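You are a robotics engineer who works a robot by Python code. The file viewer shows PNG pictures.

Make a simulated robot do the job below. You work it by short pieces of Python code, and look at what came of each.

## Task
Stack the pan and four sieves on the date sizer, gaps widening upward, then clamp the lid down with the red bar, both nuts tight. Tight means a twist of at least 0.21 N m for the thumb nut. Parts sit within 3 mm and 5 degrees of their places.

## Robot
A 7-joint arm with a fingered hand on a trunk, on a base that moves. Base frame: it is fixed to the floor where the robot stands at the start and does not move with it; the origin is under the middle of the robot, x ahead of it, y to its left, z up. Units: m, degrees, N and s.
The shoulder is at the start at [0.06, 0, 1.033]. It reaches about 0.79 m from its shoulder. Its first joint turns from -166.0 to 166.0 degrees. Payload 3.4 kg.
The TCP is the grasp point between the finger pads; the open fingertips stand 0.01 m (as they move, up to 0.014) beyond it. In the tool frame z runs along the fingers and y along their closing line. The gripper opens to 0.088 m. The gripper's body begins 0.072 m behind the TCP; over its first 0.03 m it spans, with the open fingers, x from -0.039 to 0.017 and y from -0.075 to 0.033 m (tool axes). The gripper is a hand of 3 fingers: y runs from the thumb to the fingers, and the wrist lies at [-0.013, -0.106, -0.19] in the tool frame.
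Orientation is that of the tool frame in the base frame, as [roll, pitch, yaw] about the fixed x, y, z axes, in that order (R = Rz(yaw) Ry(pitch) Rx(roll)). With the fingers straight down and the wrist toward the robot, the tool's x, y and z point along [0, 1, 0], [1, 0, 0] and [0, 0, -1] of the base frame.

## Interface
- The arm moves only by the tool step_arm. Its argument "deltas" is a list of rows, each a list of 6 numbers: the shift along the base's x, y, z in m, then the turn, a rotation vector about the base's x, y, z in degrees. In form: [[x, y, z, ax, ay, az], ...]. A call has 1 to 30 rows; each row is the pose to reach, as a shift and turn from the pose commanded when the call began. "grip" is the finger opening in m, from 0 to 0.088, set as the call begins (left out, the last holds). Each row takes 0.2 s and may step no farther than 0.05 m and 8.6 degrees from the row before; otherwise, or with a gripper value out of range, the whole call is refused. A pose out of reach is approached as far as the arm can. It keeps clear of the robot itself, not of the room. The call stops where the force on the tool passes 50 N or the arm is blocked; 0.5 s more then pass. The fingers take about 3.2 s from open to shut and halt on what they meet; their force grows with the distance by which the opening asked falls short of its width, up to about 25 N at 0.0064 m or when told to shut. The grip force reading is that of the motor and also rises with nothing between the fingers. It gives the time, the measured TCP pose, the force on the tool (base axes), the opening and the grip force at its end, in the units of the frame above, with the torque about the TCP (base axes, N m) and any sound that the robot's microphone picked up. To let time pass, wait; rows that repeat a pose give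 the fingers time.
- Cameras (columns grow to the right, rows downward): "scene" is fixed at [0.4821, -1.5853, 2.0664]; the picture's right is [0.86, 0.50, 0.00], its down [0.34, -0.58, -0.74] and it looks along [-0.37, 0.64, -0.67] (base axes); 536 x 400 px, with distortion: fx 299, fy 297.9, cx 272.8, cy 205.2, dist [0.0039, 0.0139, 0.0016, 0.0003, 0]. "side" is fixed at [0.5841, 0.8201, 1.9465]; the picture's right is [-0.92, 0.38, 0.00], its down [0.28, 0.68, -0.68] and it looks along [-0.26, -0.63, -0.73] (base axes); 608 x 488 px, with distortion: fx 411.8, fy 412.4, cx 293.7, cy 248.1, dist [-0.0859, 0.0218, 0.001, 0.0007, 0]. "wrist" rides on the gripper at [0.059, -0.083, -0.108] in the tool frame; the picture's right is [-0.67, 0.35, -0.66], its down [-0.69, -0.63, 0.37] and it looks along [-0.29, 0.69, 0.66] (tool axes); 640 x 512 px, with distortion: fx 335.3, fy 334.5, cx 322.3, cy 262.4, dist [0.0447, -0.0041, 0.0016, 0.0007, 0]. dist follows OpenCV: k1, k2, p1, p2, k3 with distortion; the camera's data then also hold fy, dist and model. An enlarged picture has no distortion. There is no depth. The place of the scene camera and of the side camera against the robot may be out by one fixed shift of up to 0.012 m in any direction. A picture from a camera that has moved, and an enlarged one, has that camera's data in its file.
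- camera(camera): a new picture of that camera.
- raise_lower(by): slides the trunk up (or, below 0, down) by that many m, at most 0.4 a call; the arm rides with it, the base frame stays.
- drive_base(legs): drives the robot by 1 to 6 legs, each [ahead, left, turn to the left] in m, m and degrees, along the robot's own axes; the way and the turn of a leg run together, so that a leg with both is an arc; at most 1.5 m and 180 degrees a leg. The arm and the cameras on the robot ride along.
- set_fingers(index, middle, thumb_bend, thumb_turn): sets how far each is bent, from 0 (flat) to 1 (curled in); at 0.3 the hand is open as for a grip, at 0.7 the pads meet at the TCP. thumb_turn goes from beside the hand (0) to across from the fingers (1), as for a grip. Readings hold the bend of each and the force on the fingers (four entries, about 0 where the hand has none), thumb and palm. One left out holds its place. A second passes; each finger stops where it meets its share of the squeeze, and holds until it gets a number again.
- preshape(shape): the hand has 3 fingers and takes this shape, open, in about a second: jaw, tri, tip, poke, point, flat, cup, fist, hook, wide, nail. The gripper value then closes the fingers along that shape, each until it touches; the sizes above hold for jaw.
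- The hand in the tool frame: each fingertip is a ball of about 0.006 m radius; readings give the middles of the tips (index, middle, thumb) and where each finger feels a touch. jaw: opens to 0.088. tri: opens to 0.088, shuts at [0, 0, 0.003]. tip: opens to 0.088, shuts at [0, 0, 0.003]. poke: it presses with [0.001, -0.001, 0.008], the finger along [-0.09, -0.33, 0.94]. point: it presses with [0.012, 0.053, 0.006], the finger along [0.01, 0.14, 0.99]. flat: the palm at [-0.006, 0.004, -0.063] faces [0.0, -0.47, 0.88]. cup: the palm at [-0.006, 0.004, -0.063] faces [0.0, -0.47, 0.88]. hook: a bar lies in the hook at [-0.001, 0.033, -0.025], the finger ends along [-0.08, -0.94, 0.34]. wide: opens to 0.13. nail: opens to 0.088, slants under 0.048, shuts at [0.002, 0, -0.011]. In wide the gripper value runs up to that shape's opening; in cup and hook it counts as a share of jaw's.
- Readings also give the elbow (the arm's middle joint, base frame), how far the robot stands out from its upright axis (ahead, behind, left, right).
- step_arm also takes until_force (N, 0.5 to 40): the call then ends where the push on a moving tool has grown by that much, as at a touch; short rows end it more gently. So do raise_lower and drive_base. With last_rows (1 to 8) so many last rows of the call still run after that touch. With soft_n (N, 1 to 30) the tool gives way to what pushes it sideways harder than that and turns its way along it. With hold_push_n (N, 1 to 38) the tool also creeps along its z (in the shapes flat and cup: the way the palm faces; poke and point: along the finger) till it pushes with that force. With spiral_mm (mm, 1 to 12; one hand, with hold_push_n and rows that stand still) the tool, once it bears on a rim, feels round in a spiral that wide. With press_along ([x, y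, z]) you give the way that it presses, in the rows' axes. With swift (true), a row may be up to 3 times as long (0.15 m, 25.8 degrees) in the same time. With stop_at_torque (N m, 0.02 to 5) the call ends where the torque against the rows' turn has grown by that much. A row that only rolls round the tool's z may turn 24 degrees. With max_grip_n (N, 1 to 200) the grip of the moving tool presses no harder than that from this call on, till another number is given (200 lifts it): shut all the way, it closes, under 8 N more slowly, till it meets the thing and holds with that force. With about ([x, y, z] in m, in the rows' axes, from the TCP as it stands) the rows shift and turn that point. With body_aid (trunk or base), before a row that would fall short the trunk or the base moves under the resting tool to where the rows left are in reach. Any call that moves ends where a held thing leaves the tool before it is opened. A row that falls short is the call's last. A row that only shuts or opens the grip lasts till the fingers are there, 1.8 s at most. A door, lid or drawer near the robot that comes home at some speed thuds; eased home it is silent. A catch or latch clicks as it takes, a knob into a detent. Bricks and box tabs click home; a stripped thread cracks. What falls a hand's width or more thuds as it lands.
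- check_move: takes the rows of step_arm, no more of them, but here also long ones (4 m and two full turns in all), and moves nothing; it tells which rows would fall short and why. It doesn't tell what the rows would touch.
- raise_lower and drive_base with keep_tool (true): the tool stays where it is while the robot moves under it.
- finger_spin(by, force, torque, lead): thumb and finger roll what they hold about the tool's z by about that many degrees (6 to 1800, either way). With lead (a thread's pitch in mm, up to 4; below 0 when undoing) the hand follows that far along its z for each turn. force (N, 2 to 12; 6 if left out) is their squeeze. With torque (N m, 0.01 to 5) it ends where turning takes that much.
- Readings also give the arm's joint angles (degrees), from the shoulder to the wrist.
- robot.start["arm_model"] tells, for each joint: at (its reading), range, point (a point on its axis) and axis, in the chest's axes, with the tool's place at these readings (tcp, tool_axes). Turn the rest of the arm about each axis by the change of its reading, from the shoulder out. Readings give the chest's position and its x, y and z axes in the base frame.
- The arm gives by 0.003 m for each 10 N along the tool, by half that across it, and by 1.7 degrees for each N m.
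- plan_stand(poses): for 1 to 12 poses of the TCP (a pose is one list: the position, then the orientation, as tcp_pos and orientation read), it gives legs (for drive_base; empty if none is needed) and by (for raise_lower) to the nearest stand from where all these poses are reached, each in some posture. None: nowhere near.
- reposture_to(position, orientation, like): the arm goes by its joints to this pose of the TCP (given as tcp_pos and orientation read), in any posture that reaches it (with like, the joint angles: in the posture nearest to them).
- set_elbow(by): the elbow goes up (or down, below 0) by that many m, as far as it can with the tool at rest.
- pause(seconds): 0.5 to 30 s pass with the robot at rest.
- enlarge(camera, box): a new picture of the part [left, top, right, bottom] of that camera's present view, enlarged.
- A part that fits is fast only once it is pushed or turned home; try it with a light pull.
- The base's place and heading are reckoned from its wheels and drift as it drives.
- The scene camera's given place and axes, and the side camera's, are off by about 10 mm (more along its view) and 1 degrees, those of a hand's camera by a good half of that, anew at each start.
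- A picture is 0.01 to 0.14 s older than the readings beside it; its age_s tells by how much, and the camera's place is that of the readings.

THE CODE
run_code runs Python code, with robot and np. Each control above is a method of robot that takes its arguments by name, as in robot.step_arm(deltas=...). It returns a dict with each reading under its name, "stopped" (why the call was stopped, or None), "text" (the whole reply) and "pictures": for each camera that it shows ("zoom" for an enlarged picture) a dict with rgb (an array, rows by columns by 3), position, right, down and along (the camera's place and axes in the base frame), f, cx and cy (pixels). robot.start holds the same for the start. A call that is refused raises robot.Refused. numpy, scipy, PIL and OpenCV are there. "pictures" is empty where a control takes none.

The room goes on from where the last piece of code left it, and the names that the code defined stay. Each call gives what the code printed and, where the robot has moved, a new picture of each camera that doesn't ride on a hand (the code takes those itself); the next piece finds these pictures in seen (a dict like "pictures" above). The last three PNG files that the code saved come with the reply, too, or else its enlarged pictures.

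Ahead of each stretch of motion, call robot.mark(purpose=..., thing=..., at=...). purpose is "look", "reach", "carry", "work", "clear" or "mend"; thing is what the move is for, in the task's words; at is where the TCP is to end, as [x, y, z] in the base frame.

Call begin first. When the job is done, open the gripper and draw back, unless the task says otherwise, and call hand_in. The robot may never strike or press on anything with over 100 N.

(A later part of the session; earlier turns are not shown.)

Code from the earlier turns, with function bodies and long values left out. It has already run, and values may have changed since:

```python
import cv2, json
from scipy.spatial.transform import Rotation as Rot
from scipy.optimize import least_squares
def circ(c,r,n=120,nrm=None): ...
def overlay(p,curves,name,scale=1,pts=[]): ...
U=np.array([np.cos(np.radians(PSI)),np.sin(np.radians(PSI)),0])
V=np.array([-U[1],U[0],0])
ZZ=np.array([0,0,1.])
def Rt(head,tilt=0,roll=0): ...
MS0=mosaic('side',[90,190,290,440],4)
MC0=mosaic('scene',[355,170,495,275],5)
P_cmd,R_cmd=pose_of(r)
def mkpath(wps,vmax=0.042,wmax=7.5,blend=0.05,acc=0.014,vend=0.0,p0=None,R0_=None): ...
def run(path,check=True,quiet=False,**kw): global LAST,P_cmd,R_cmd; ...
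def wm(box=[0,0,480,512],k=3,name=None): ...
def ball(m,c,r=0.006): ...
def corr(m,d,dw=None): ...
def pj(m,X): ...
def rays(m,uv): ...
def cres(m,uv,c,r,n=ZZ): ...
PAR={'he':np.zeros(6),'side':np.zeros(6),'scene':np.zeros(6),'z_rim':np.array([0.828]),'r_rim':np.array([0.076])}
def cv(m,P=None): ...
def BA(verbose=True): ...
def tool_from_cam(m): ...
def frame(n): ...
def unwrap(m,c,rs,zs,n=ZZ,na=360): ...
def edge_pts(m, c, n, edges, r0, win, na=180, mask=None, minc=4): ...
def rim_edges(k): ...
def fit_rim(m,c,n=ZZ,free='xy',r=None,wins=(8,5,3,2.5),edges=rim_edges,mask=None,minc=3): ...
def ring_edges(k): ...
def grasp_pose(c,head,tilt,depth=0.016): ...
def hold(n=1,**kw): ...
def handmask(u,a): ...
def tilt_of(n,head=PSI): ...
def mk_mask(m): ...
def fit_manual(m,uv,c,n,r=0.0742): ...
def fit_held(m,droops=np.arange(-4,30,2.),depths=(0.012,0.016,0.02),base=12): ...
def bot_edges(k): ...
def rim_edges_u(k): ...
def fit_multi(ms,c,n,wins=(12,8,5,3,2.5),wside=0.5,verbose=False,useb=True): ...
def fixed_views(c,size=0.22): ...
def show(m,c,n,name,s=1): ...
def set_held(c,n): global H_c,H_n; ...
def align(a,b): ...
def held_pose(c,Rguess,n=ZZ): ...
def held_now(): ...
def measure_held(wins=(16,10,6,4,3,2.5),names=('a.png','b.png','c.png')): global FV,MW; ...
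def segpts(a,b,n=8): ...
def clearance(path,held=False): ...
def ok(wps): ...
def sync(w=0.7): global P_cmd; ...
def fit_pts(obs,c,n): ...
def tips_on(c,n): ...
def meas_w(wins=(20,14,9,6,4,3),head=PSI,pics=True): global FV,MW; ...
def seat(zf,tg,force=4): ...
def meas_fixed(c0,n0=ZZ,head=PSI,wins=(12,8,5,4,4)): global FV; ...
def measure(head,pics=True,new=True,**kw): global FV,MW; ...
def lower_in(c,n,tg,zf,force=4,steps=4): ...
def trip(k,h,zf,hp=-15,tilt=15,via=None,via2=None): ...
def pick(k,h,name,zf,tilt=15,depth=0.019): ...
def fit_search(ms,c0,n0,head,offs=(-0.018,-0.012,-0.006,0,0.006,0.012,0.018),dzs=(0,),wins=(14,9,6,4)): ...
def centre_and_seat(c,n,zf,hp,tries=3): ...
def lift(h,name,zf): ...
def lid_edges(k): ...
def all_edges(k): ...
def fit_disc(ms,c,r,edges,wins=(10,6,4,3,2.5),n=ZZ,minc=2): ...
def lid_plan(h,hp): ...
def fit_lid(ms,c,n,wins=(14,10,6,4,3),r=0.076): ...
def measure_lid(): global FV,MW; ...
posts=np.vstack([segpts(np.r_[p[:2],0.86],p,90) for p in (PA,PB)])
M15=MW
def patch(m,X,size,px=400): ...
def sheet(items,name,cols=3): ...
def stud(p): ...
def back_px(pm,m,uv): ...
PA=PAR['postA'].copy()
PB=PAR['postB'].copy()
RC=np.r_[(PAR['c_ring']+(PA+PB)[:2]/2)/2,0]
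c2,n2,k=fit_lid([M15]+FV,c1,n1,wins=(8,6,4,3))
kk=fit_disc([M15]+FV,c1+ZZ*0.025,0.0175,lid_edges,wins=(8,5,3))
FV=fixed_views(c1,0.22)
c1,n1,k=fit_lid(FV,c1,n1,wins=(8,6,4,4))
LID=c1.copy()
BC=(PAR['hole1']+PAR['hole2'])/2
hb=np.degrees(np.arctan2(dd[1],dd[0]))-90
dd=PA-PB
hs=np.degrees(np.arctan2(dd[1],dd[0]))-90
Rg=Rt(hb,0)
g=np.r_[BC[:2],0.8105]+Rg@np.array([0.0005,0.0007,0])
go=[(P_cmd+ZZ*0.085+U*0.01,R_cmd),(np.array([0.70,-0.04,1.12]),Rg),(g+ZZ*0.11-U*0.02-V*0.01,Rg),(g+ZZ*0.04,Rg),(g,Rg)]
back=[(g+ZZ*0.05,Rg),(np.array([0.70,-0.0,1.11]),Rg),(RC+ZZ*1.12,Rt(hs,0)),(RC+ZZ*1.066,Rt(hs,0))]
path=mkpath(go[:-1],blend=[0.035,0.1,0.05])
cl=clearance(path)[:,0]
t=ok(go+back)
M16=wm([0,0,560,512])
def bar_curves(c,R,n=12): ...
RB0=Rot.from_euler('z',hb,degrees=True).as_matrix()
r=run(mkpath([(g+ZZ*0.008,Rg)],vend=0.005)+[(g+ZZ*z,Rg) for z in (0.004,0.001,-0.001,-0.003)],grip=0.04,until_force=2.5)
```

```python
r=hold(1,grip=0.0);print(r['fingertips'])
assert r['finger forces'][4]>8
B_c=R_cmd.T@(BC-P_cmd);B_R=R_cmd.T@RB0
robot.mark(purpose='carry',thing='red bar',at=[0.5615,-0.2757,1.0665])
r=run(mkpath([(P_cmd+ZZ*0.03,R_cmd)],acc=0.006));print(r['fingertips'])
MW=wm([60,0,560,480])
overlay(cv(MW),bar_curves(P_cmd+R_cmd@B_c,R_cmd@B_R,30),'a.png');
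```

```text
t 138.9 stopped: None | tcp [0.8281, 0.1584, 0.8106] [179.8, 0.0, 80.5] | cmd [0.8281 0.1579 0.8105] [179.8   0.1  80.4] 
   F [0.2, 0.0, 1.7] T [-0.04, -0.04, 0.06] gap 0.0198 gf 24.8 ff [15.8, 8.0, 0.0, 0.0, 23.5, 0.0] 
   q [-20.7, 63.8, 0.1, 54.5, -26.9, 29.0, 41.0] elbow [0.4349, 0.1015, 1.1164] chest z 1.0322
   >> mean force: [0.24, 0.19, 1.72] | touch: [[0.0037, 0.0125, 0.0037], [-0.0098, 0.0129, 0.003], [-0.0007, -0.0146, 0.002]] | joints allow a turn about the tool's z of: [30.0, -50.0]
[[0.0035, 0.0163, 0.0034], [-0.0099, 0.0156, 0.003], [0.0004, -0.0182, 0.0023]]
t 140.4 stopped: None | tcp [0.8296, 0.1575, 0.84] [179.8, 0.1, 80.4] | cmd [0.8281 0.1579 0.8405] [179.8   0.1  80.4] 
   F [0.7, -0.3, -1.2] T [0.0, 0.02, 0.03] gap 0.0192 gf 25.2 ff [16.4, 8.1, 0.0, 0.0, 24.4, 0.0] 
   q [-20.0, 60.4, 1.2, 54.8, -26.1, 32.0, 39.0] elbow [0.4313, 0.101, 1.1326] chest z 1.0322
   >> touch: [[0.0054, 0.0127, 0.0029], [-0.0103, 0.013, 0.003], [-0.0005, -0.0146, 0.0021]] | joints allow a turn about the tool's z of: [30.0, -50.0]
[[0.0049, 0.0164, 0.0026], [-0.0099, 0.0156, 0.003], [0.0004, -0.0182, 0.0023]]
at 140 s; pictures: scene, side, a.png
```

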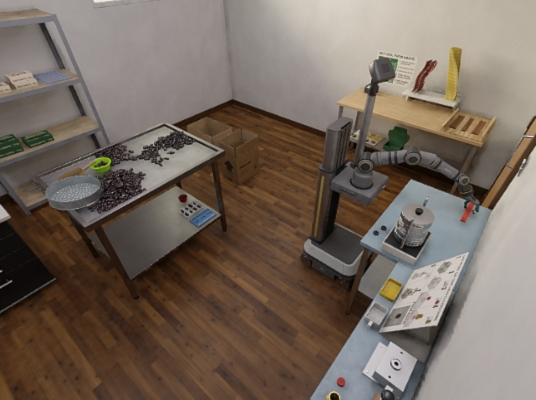

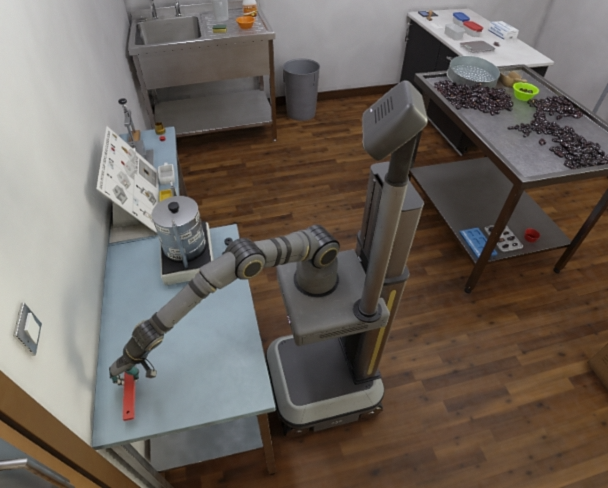

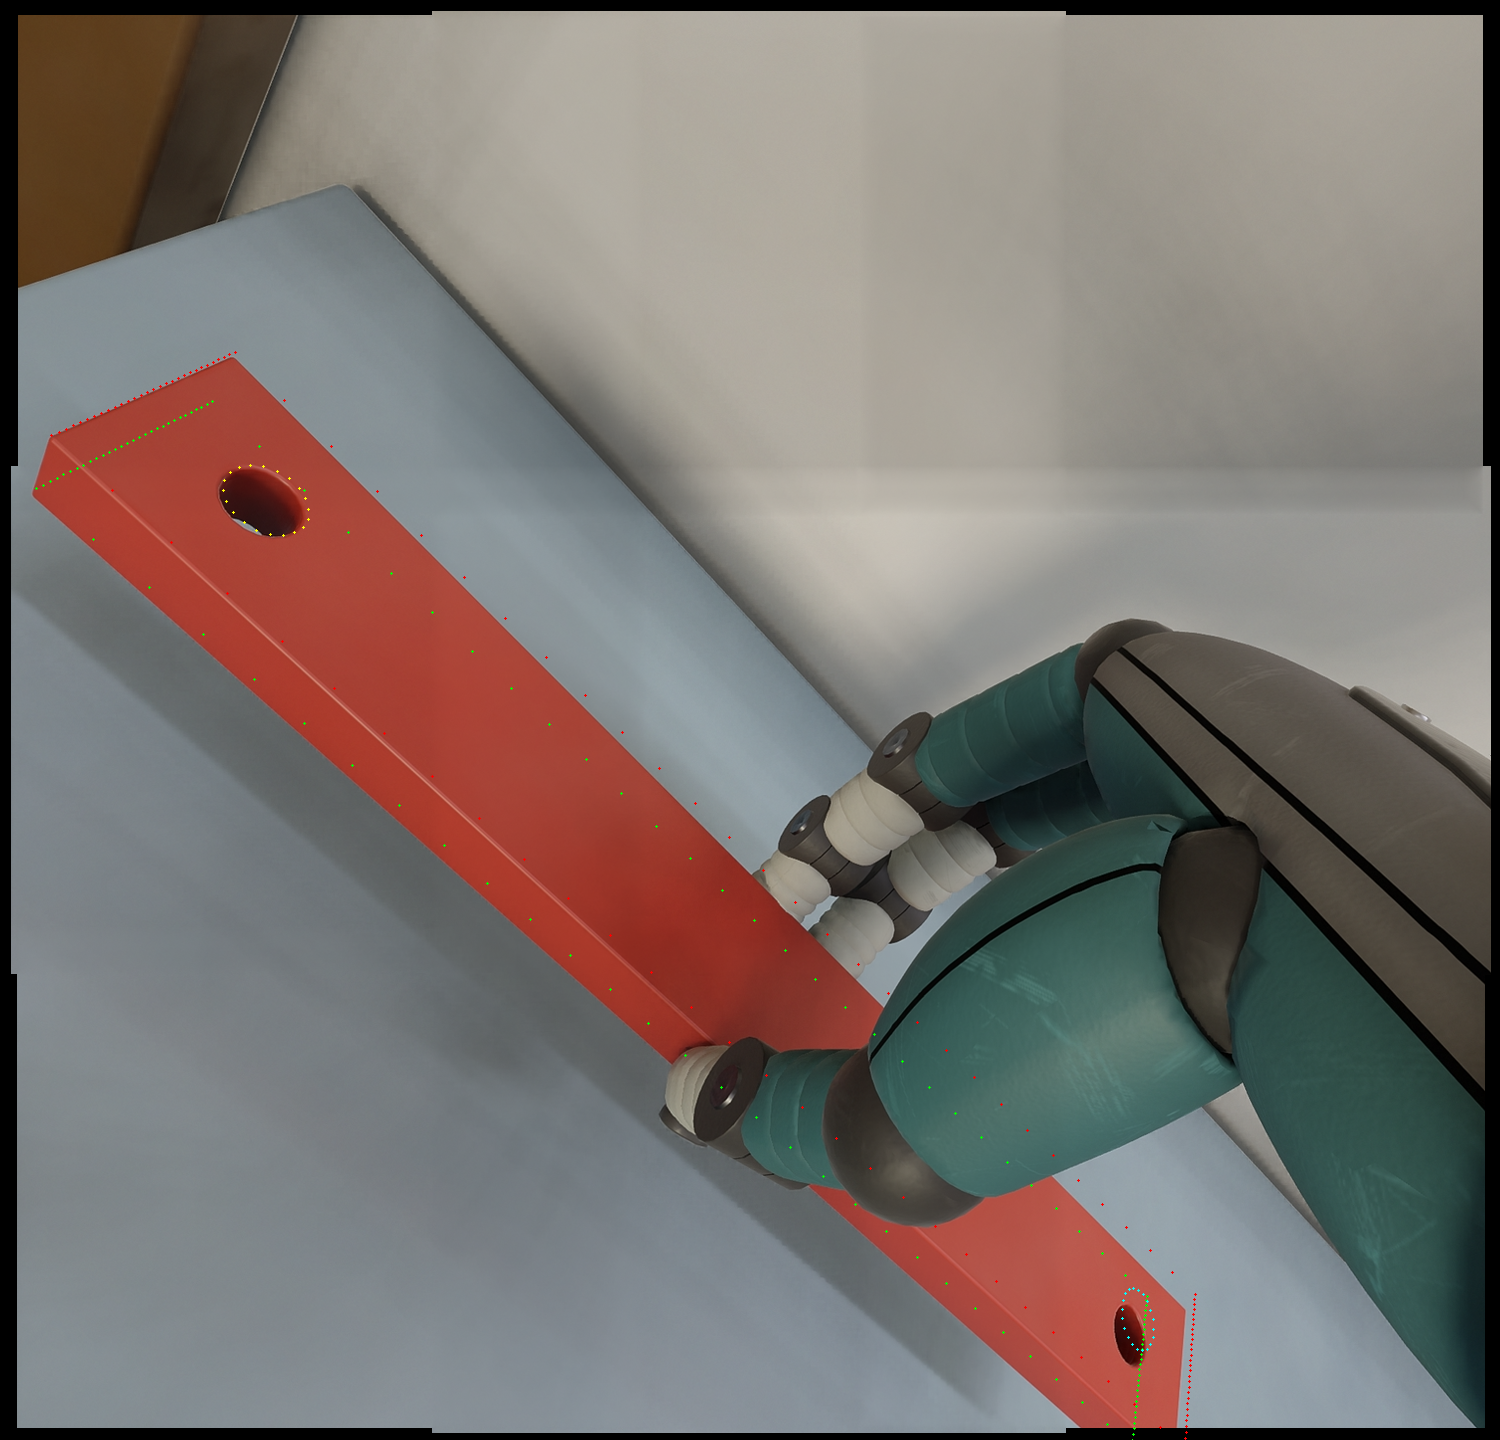

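```python
import itertools
BD=np.array([0.014,0.1138,0.0105]);BH=0.0968;BRH=0.0047
def bar_edges(D):
    E=[]
    for ax in range(3):
        o=[i for i in range(3) if i!=ax]
        for s in itertools.product((1,-1),repeat=2):
            a=np.zeros(3);a[o]=s;b=a.copy();a[ax]=-1;b[ax]=1
            f=lambda v:np.array([v[0]*D[0],v[1]*D[1],(v[2]-1)*D[2]/2])
            E.append((f(a),f(b),np.eye(3)[o[0]]*s[0],np.eye(3)[o[1]]*s[1],(8,40,3)[ax]))
    return E
def bar_obs(m,c,R,D,w):
    if '_g' not in m: m['_g']=cv2.GaussianBlur(np.asarray(m['rgb']).astype(np.float32),(0,0),0.8)
    out=[]
    for j,(a,b,n1,n2,N) in enumerate(bar_edges(D)):
        A=c+R@a;B=c+R@b;v=m['position']-A
        if (v@(R@n1)>0)==(v@(R@n2)>0): continue
        u=pj(m,np.linspace(A,B,N+2)[1:-1]);t=u[-1]-u[0];t/=np.linalg.norm(t);nn=np.array([t[1],-t[0]])
        if (pj(m,c-R[:,2]*D[2]/2)[0]-u[0])@nn>0: nn=-nn
        s=np.arange(-w,w+0.01,0.25);uv=(u[:,None]+s[None,:,None]*nn).astype(np.float32);col=cv2.remap(m['_g'],uv[...,0],uv[...,1],cv2.INTER_CUBIC)
        g=-np.gradient(col[...,0]-col[...,1],axis=1)*4;jm=g.argmax(1);good=(g.max(1)>8)&(jm>0)&(jm<len(s)-1)&(col.sum(2).min(1)>10)
        if good.any(): out.append((j,u[good]+s[jm[good]][:,None]*nn))
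    return out
def fit_bar(ms,c,R,wins=(25,14,8,4,3),dims=False,verbose=True):
    ms=[cv(m) for m in ms];D=BD.copy();H=np.array([BH,BRH])
    for w in wins:
        ob=[(m,j,uv) for m in ms for j,uv in bar_obs(m,c,R,D,w if m['cam']=='wrist' else max(2.5,w/2))]
        oh=[(m,s,edge_pts(m,c+R[:,1]*s*H[0],R[:,2],lambda k:[(np.zeros(len(k)),1,k<0.3)],H[1],w if m['cam']=='wrist' else 2.5,na=24,minc=5)) for m in ms for s in(1,-1)] if w<=8 else []
        oh=[o for o in oh if len(o[2])]
        def un(x): return c+x[:3],Rot.from_rotvec(x[3:6]).as_matrix()@R,D+(x[6:9] if dims else 0),H+(x[9:11] if dims else 0)
        def res(x):
            cc,RR,DD,HH=un(x);E=bar_edges(DD);o=[]
            for m,j,uv in ob:
                a,b=pj(m,[cc+RR@E[j][0],cc+RR@E[j][1]]);t=(b-a)/np.linalg.norm(b-a);o.append((uv-a)@np.array([t[1],-t[0]]))
            for m,s,uv in oh: o.append(0.5*cres(m,uv,cc+RR[:,1]*s*HH[0],HH[1],RR[:,2]))
            if dims: o.append([x[9]*1e5])
            return np.concatenate(o)
        s=least_squares(res,np.zeros(11 if dims else 6),x_scale=0.001,loss='cauchy',f_scale=max(0.7,w/5));c,R,D,H=un(s.x)
    if verbose: print(' bar',c,'rpy',Rot.from_matrix(R).as_euler('xyz',degrees=True).round(2),'inl',int((np.abs(s.fun)<1.2).sum()),len(s.fun),'rms',np.sqrt(np.median(s.fun**2)).round(2),(D,H) if dims else '')
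    return (c,R,D,H) if dims else (c,R)
_,_,D,H=fit_bar([M16],BC,RB0,dims=True)
_,_,D2,H2=fit_bar([MW],P_cmd+R_cmd@B_c,R_cmd@B_R,dims=True)
_,_,D3,H3=fit_bar([M16,MS0,MC0],BC,RB0,dims=True)
BD=(D+D3)/2;BRH=H[1]
cb,Rb=fit_bar([MW],P_cmd+R_cmd@B_c,R_cmd@B_R)
def set_bar(c,R):
    global B_c,B_R
    B_c=R_cmd.T@(c-P_cmd);B_R=R_cmd.T@R
def bar_pose(c,R): Rr=R@B_R.T;return np.array(c)-Rr@B_c,Rr
set_bar(cb,Rb);print(B_c)
```

```text
bar [0.8641 0.1202 0.7409] rpy [ 0.09 -0.23 -9.28] inl 95 95 rms 0.23 (array([0.0202, 0.1663, 0.017 ]), array([0.0968, 0.0024]))
 bar [ 0.9818 -0.0052  0.6034] rpy [ 0.51  0.24 -9.73] inl 83 83 rms 0.23 (array([0.0423, 0.3503, 0.0367]), array([0.0968, 0.0047]))
 bar [0.8288 0.1568 0.8117] rpy [-0.05 -0.16 -9.36] inl 367 373 rms 0.24 (array([0.0138, 0.1137, 0.0117]), array([0.0968, 0.0048]))
 bar [0.8501 0.1698 0.8119] rpy [ 0.52 -4.64 -9.77] inl 61 61 rms 0.25 
[0.0155 0.0196 0.0286]
at 140 s; pictures: none, as the robot has not moved
```

```python
BD=D3.copy();BRH=0.0048
B_c=R_cmd.T@(BC+ZZ*0.03-P_cmd);B_R=R_cmd.T@RB0
cb,Rb=fit_bar([MW],P_cmd+R_cmd@B_c,R_cmd@B_R);set_bar(cb,Rb);print(B_c)
assert np.linalg.norm(B_c)<0.004
RS=Rot.from_euler('z',hs,degrees=True).as_matrix();PM=np.r_[(PA+PB)[:2]/2,0]
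wps=[bar_pose([0.735,0.03,1.105],RS),bar_pose(PM+ZZ*1.145+V*0.06+U*0.04,RS),bar_pose(PM+ZZ*1.125,RS),bar_pose(PM+ZZ*1.105,RS)]
path=mkpath(wps,vmax=0.038,acc=0.008,blend=[0.1,0.04,0.015])
d=[np.linalg.norm((p+R@B_c+np.array([[x,y,-0.012] for x in(-0.014,0,0.014) for y in np.linspace(-0.114,0.114,30)])@(R@B_R).T)[:,None]-posts[None],axis=2).min()-0.007 for p,R in path];print(np.round(d,3),clearance(path)[:,0].min())
assert min(d[:-3])>0.012
r=run(path)
def measure_bar():
    global MW,FV
    c0,R0b=P_cmd+R_cmd@B_c,R_cmd@B_R;MW=wm([40,60,540,512]);FV=fixed_views(c0,0.22)
    cw,Rw=fit_bar([MW],c0,R0b);cf,Rf=fit_bar(FV,cw,Rw,wins=(10,6,5,4));ca,Ra=fit_bar([MW]+FV,cw,Rw,wins=(10,6,4,3))
    for nm,c,R in(('wrist',cw,Rw),('fixed',cf,Rf),('all',ca,Ra)):
        print(nm,'hole bottoms - stud tops mm',[((c+R@np.array([0,s*BH,-BD[2]])-P)*1000).round(1) for s,P in((1,PA),(-1,PB))])
    st=[np.vstack(stud(PA)),np.vstack(stud(PB))]
    overlay(cv(MW),bar_curves(cw,Rw,30)+st,'a.png');overlay(cv(FV[0]),bar_curves(cf,Rf)+st,'b.png',1.5);overlay(cv(FV[1]),bar_curves(cf,Rf)+st,'c.png',1.5)
    return (cw,Rw),(cf,Rf),(ca,Ra)
def stud(p): return [circ(p,0.003,12),circ(p-ZZ*0.0243,0.007,20)]
def bar_curves(c,R,n=12):
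    return [np.vstack([np.linspace(c+R@a,c+R@b,max(2,N//2)) for a,b,_,_,N in bar_edges(BD)])]+[circ(c+R[:,1]*s*BH,BRH,20,R[:,2]) for s in(1,-1)]
bw,bf,ba=measure_bar()
```

```text
bar [0.8265 0.1573 0.8407] rpy [ 0.48  0.44 -9.75] inl 107 108 rms 0.26 
[-0.0009 -0.0014 -0.0002]
[0.306 0.299 0.289 0.275 0.258 0.24  0.222 0.203 0.183 0.159 0.132 0.106 0.083 0.07  0.063 0.058 0.055 0.05  0.041 0.033 0.024 0.013 0.008] 0.04334630368256478
t 146.1 stopped: None | tcp [0.5629, -0.2772, 1.1012] [179.7, 0.4, 80.9] | cmd [ 0.5631 -0.2751  1.1048] [179.4   0.6  80.9] 
   F [-0.4, -0.1, -1.5] T [-0.01, 0.02, 0.01] gap 0.0187 gf 25.6 ff [16.1, 7.7, 0.0, 0.0, 23.9, 0.0] 
   q [44.2, 16.1, 2.6, 76.7, 26.5, 60.3, -49.5] elbow [0.2573, -0.0322, 1.27] chest z 1.031
   >> touch: [[0.0048, 0.0135, 0.0024], [-0.0086, 0.0134, 0.0032], [-0.0001, -0.0152, 0.0017]] | joints allow a turn about the tool's z of: [130.0, -50.0]
 bar [ 0.5614 -0.2783  1.1037] rpy [ 1.09  0.44 -6.92] inl 111 111 rms 0.24 
 bar [ 0.561  -0.2799  1.1031] rpy [ 0.27  2.11 -7.09] inl 180 190 rms 0.28 
 bar [ 0.5612 -0.2784  1.104 ] rpy [ 1.21  0.8  -6.84] inl 260 297 rms 0.47 
wrist hole bottoms - stud tops mm [array([-4. , -1.7, 12.6]), array([ 3.6, -2.9,  8.7])]
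fixed hole bottoms - stud tops mm [array([-4.5, -3.4, 10.6]), array([ 2.6, -4.6,  9.4])]
all hole bottoms - stud tops mm [array([-4.3, -1.8, 13. ]), array([ 3.5, -3. ,  8.7])]
at 146 s; pictures: scene, side, a.png, b.png, c.png
```

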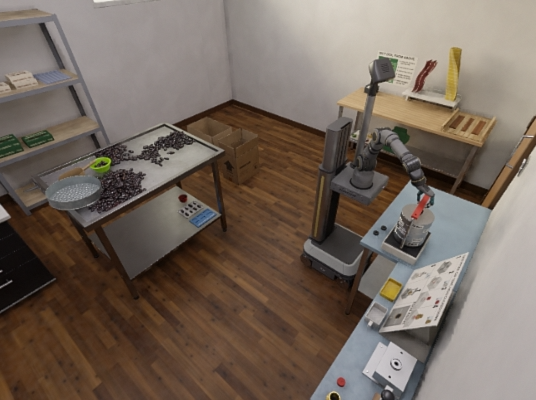

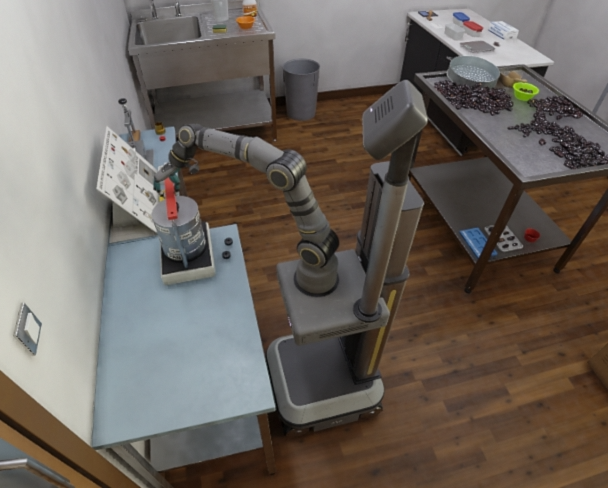

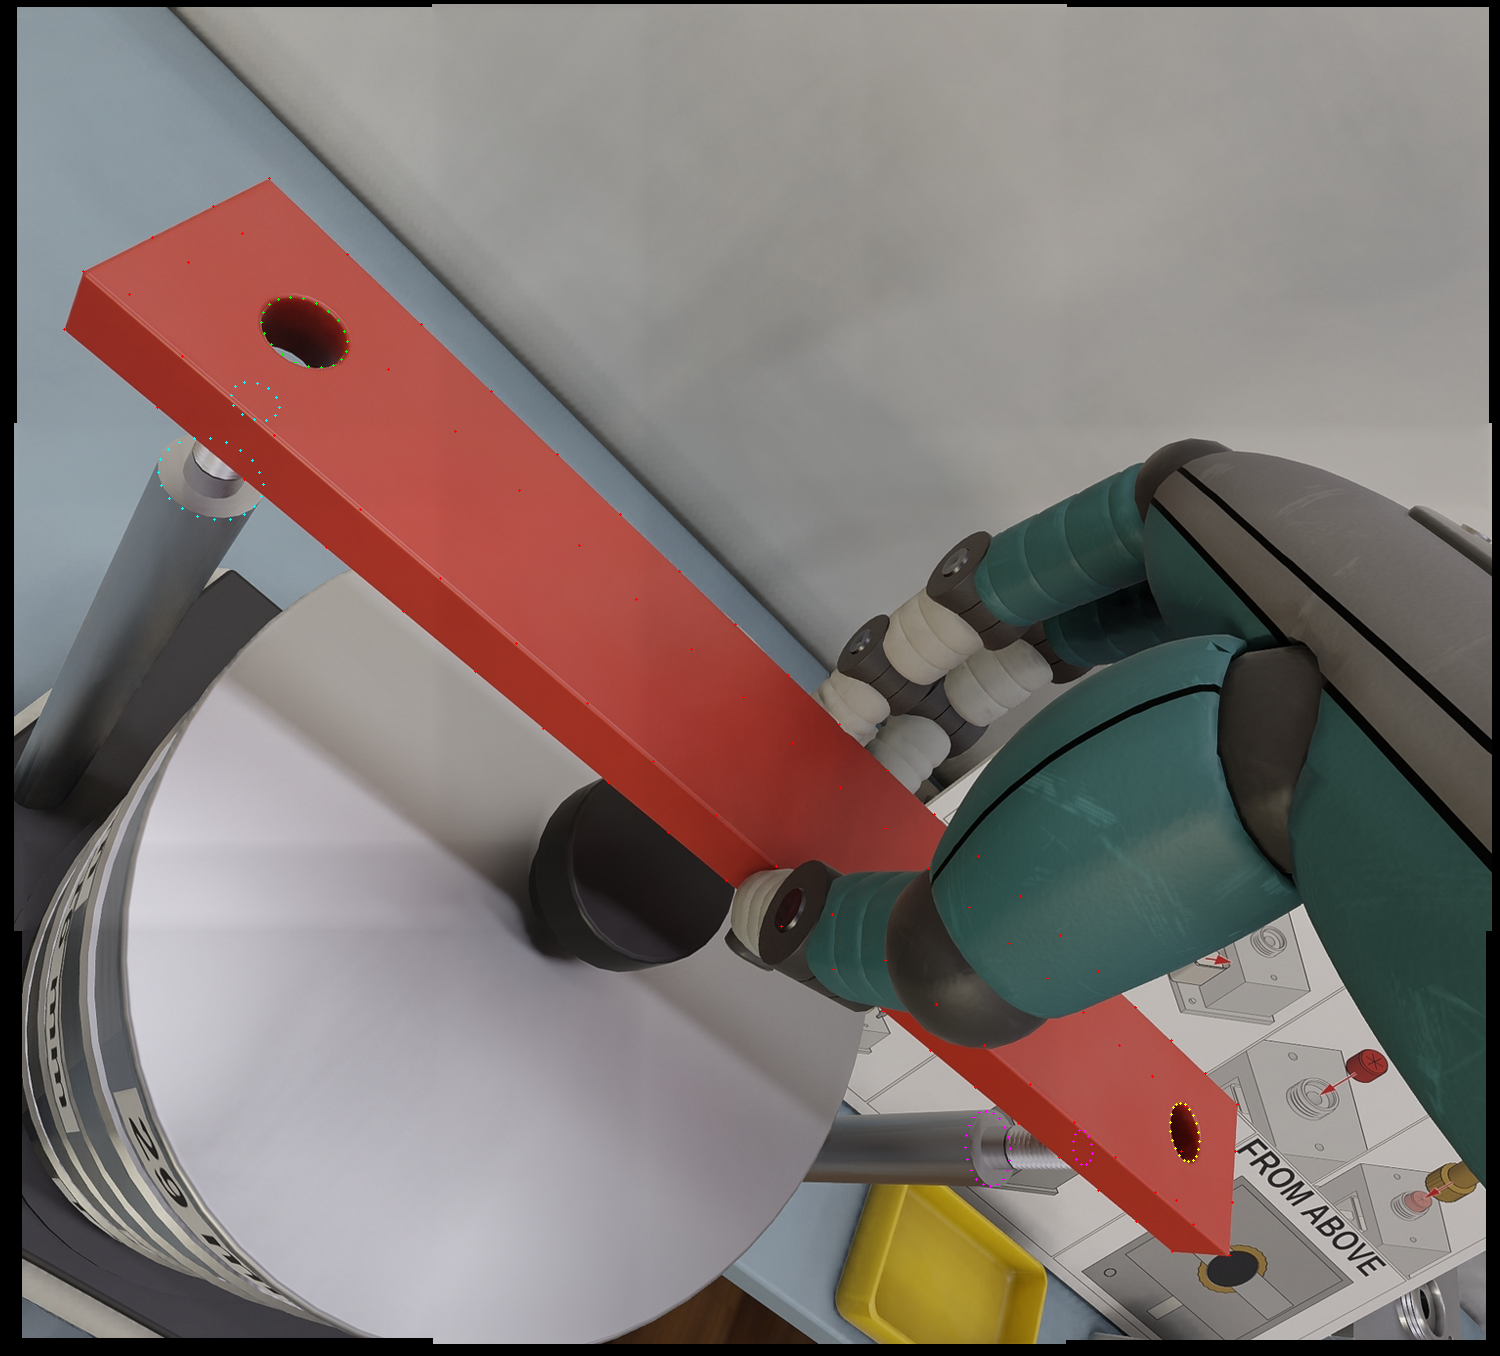

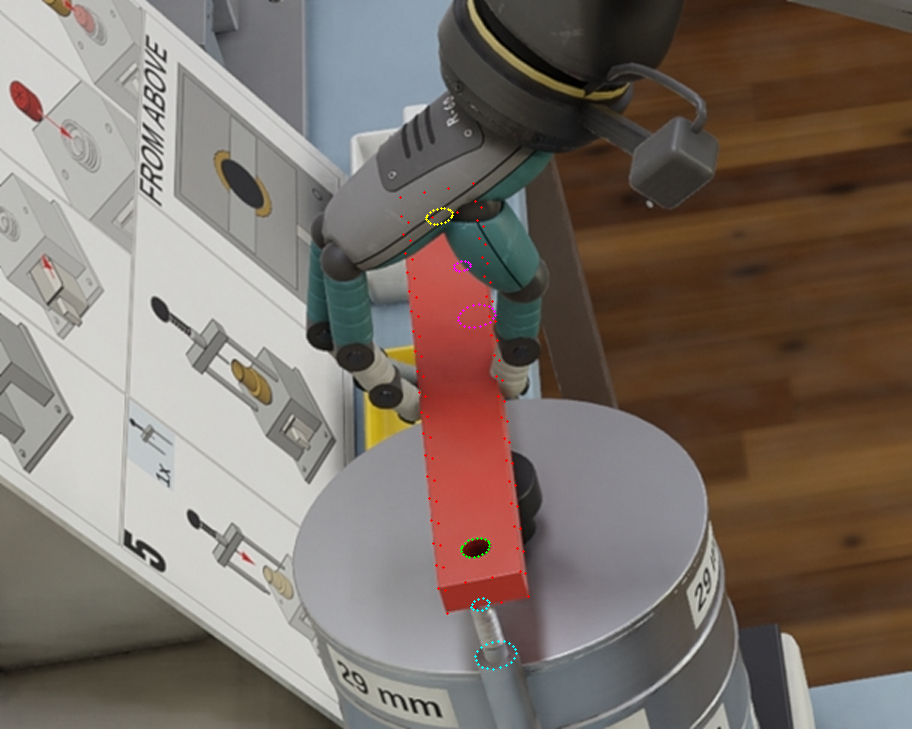

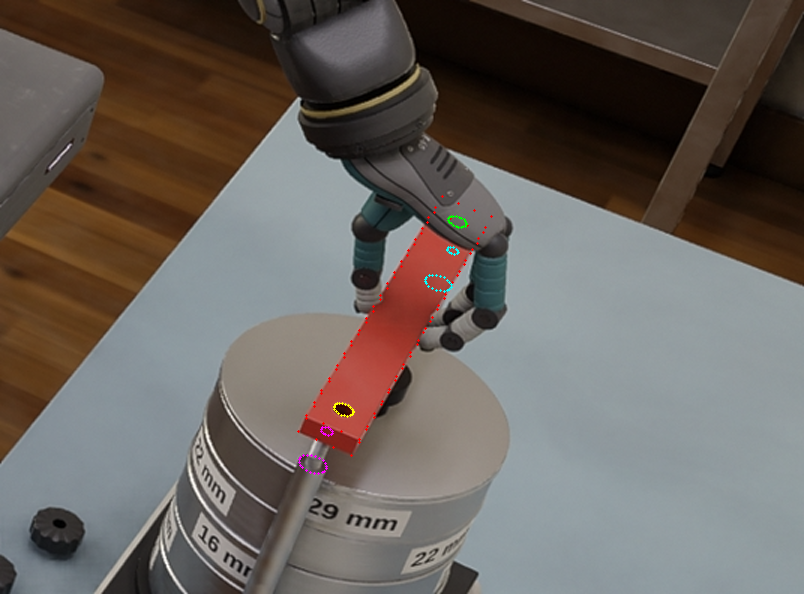

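```python
RP=0.007;ZSH=1.0572
def sil(m,P,s,z0,z1):
    v=np.r_[P[:2],0]-np.r_[m['position'][:2],0];d=np.linalg.norm(v);v/=d;w=np.cross(ZZ,v)*s
    q=np.r_[P[:2],0]+RP*(w*np.sqrt(1-(RP/d)**2)-v*RP/d);return q+ZZ*z0,q+ZZ*z1
VID=[100]
def tie(m,wins=(10,6,4,3),lid=True):
    VID[0]+=1;m['id']=VID[0];key='v%d'%VID[0];dw=np.zeros(6);mk=mk_mask(m)
    m['_g']=cv2.GaussianBlur(np.asarray(m['rgb']).astype(np.float32),(0,0),0.8)
    def notred(u):
        x,y=int(u[0]),int(u[1]);p=m['_g'][max(0,y-7):y+8,max(0,x-7):x+8]
        return p.size>0 and x>0 and y>0 and (p[...,0]-p[...,1]).max()<35 and (p[...,1]-p[...,0]).max()<28
    for w in wins:
        mm=corr(m,PAR['he'],dw);OC=[];OL=[]
        if lid: OC.append((edge_pts(mm,LID,ZZ,lambda k:[(-0.0003*k,0,k>0)],0.076,w,na=120,mask=lambda u,a:not notred(u),minc=2),LID,0.076,0.5))
        for P in(PA,PB):
            c=np.r_[P[:2],ZSH];OC.append((edge_pts(mm,c,ZZ,all_edges,RP,min(w,7),na=40,mask=lambda u,a:not notred(u),minc=2.5),c,RP,1))
            for s in(1,-1):
                A,B=sil(mm,P,s,0.90,ZSH-0.003);u=pj(mm,np.linspace(A,B,40));t=u[-1]-u[0];t/=np.linalg.norm(t);nn=np.array([t[1],-t[0]])
                sv=np.arange(-w,w+0.01,0.25);uv=(u[:,None]+sv[None,:,None]*nn).astype(np.float32);col=cv2.remap(m['_g'],uv[...,0],uv[...,1],cv2.INTER_CUBIC)
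                g=np.linalg.norm(np.gradient(col,axis=1),axis=2)*4;jm=g.argmax(1);good=(g.max(1)>5)&(jm>0)&(jm<len(sv)-1)&(col.sum(2).min(1)>10)&np.array([notred(x) for x in u])
                if good.any(): OL.append((u[good]+sv[jm[good]][:,None]*nn,A,B))
        OC=[o for o in OC if len(o[0])]
        def res(x,split=False):
            mm=corr(m,PAR['he'],x);o=[cres(mm,uv,c,r)*wt for uv,c,r,wt in OC]
            for uv,A,B in OL:
                a,b=pj(mm,[A,B]);t=(b-a)/np.linalg.norm(b-a);o.append((uv-a)@np.array([t[1],-t[0]])*0.7)
            return o if split else np.concatenate(o+[x/np.r_[[0.0005]*3,[0.001]*3]])
        s=least_squares(res,dw,x_scale=0.001,loss='cauchy',f_scale=max(1,w/4));dw=s.x
    PAR[key]=dw;print(' tie',(dw[:3]*1000).round(1),np.degrees(dw[3:]).round(2),[(len(e),round(float(np.median(np.abs(e))),1)) for e in res(dw,True)])
def measure_bar(new=True):
    global MW,FV
    c0,R0b=P_cmd+R_cmd@B_c,R_cmd@B_R
    if new: MW=wm([40,60,540,512]);FV=fixed_views(c0,0.22)
    tie(MW)
    cw,Rw=fit_bar([MW],c0,R0b);cf,Rf=fit_bar(FV,cw,Rw,wins=(10,6,5,4));ca,Ra=fit_bar([MW]+FV,cw,Rw,wins=(10,6,4,3))
    for nm,c,R in(('wrist',cw,Rw),('fixed',cf,Rf),('all',ca,Ra)):
        print(nm,'hole bottoms - stud tops mm',[((c+R@np.array([0,s*BH,-BD[2]])-P)*1000).round(1) for s,P in((1,PA),(-1,PB))])
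    st=[np.vstack(stud(PA)),np.vstack(stud(PB)),circ(LID,0.076)]
    overlay(cv(MW),bar_curves(cw,Rw,30)+st,'a.png');overlay(cv(FV[0]),bar_curves(cf,Rf)+st,'b.png',1.5);overlay(cv(FV[1]),bar_curves(cf,Rf)+st,'c.png',1.5)
    return (cw,Rw),(cf,Rf),(ca,Ra)
bw,bf,ba=measure_bar(False)
import os
os.remove('b.png');os.remove('c.png')
```

```text
tie [ 0.5  0.1 -1.4] [ 0.02 -0.   -0.14] [(28, 0.3), (22, 0.3), (26, 1.1), (40, 0.2), (38, 0.9), (12, 1.1), (16, 0.1)]
 bar [ 0.5616 -0.2784  1.1024] rpy [ 1.17  0.49 -7.02] inl 111 111 rms 0.25 
 bar [ 0.561  -0.2797  1.1032] rpy [ 0.39  1.87 -7.1 ] inl 183 190 rms 0.35 
 bar [ 0.5614 -0.2785  1.1027] rpy [ 1.34  1.13 -6.9 ] inl 259 298 rms 0.5 
wrist hole bottoms - stud tops mm [array([-3.6, -1.8, 11.4]), array([ 3.7, -3. ,  7.2])]
fixed hole bottoms - stud tops mm [array([-4.4, -3.2, 10.9]), array([ 2.6, -4.4,  9.3])]
all hole bottoms - stud tops mm [array([-4.1, -1.9, 12. ]), array([ 3.5, -3.1,  7.2])]
at 146 s; pictures: a.png
```

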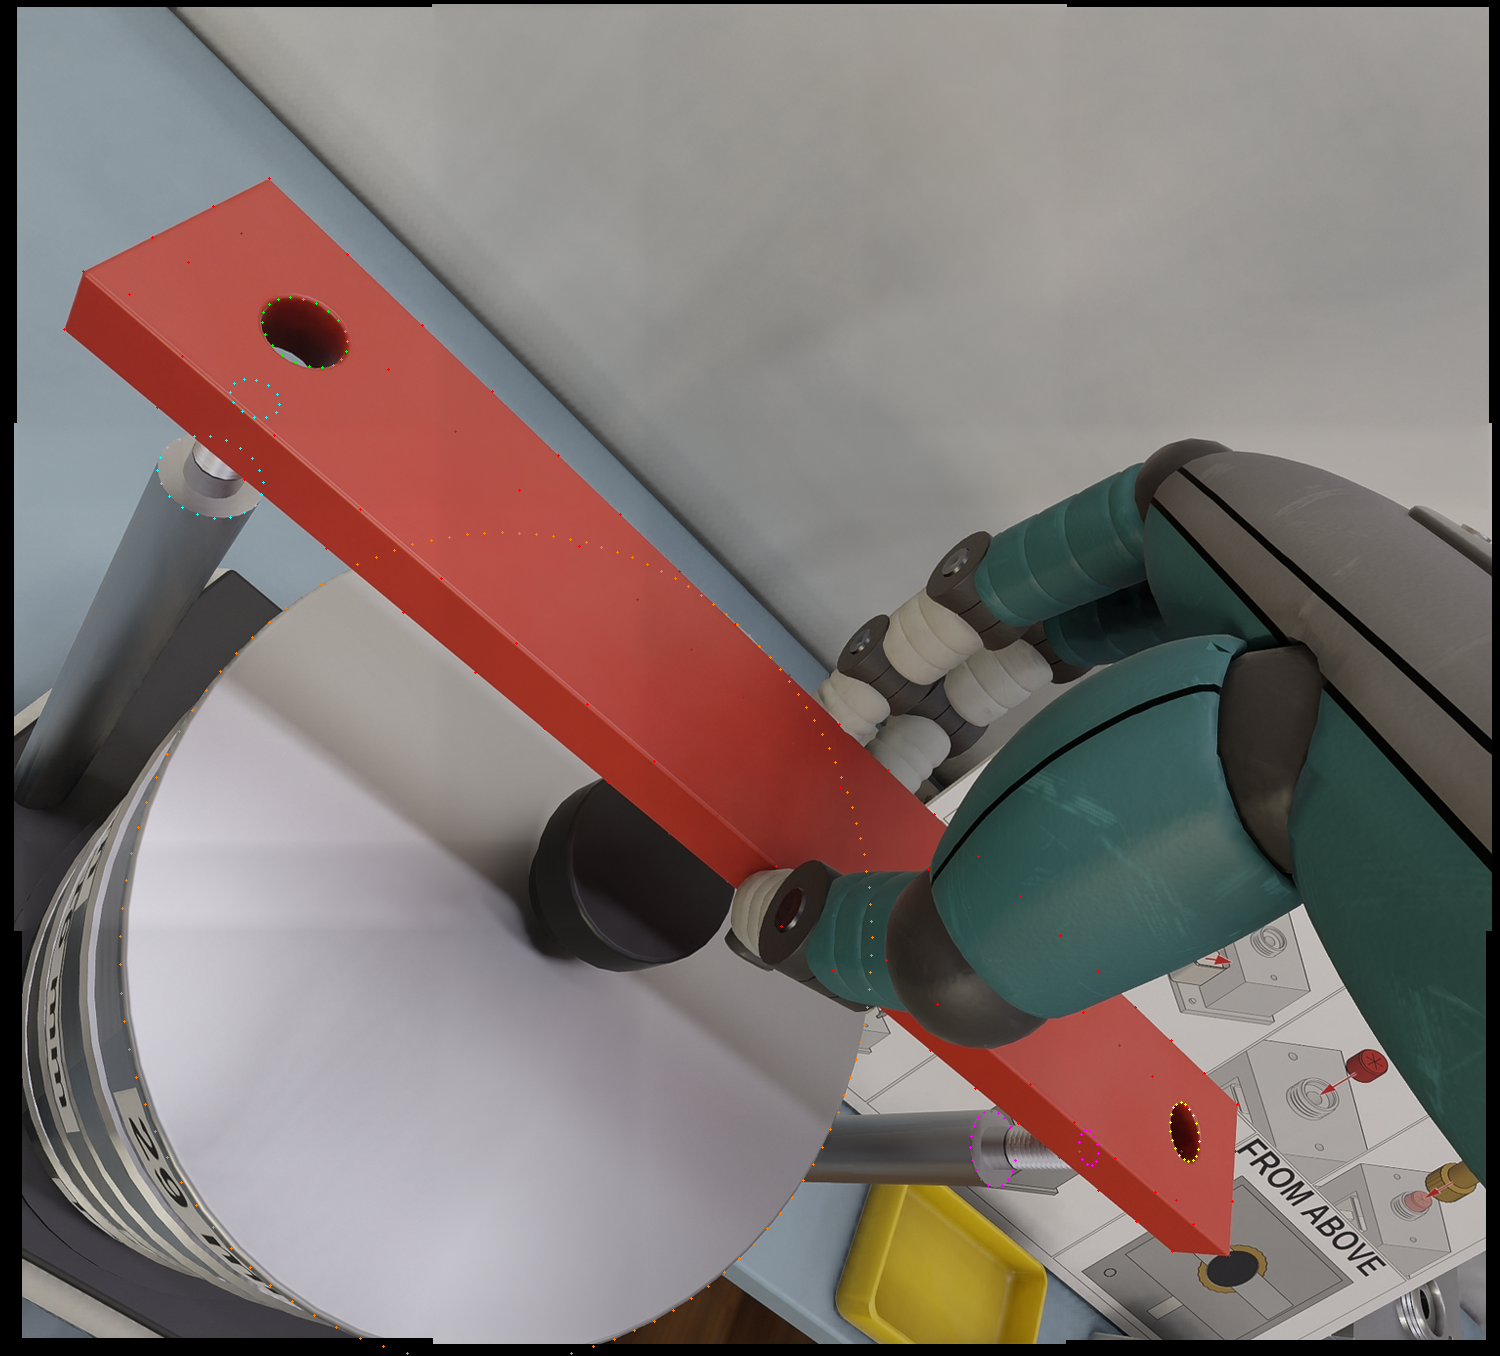

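```python
def avg_bar(a,b,w=0.7): return a[0]*w+b[0]*(1-w),Rot.from_matrix([a[1],b[1]]).mean([w,1-w]).as_matrix()
set_bar(*avg_bar(bw,bf))
zt=1.0814+BD[2]
r=run(mkpath([bar_pose(PM+ZZ*(zt+0.0025),RS)],acc=0.005),check=False)
bw,bf,ba=measure_bar()
```

```text
t 147.2 stopped: None | tcp [0.5633, -0.2739, 1.0961] [178.6, 1.4, 79.1] | cmd [ 0.5632 -0.2721  1.0978] [178.4   1.5  78.8] 
   F [0.2, -0.3, -2.3] T [0.0, -0.04, 0.02] gap 0.0187 gf 25.2 ff [16.5, 7.4, 0.0, 0.1, 23.9, 0.0] 
   q [43.4, 13.5, 2.6, 81.5, 26.2, 55.7, -48.8] elbow [0.253, -0.02, 1.278] chest z 1.031
   >> touch: [[0.0045, 0.0131, 0.0032], [-0.0085, 0.0126, 0.0038], [0.0006, -0.0152, 0.001]] | joints allow a turn about the tool's z of: [130.0, -60.0]
 tie [ 1.3 -0.9 -0.5] [ 0.04  0.01 -0.13] [(26, 0.3), (26, 0.7), (14, 0.2), (33, 0.2), (34, 1.0), (9, 1.0), (15, 0.1)]
 bar [ 0.5623 -0.2734  1.0968] rpy [ -0.14  -0.89 -11.85] inl 115 115 rms 0.26 
 bar [ 0.562  -0.2723  1.0978] rpy [  0.41   1.28 -11.58] inl 150 168 rms 0.26 
 bar [ 0.562  -0.2737  1.0973] rpy [  0.14  -0.15 -11.62] inl 260 283 rms 0.43 
wrist hole bottoms - stud tops mm [array([5.4, 1.5, 3.6]), array([-3.4,  3. ,  3.8])]
fixed hole bottoms - stud tops mm [array([4.2, 2.9, 5.5]), array([-3.7,  4.2,  3.9])]
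all hole bottoms - stud tops mm [array([4.6, 1.4, 4.5]), array([-3.5,  2.7,  3.8])]
at 147 s; pictures: scene, side, a.png, b.png, c.png
```

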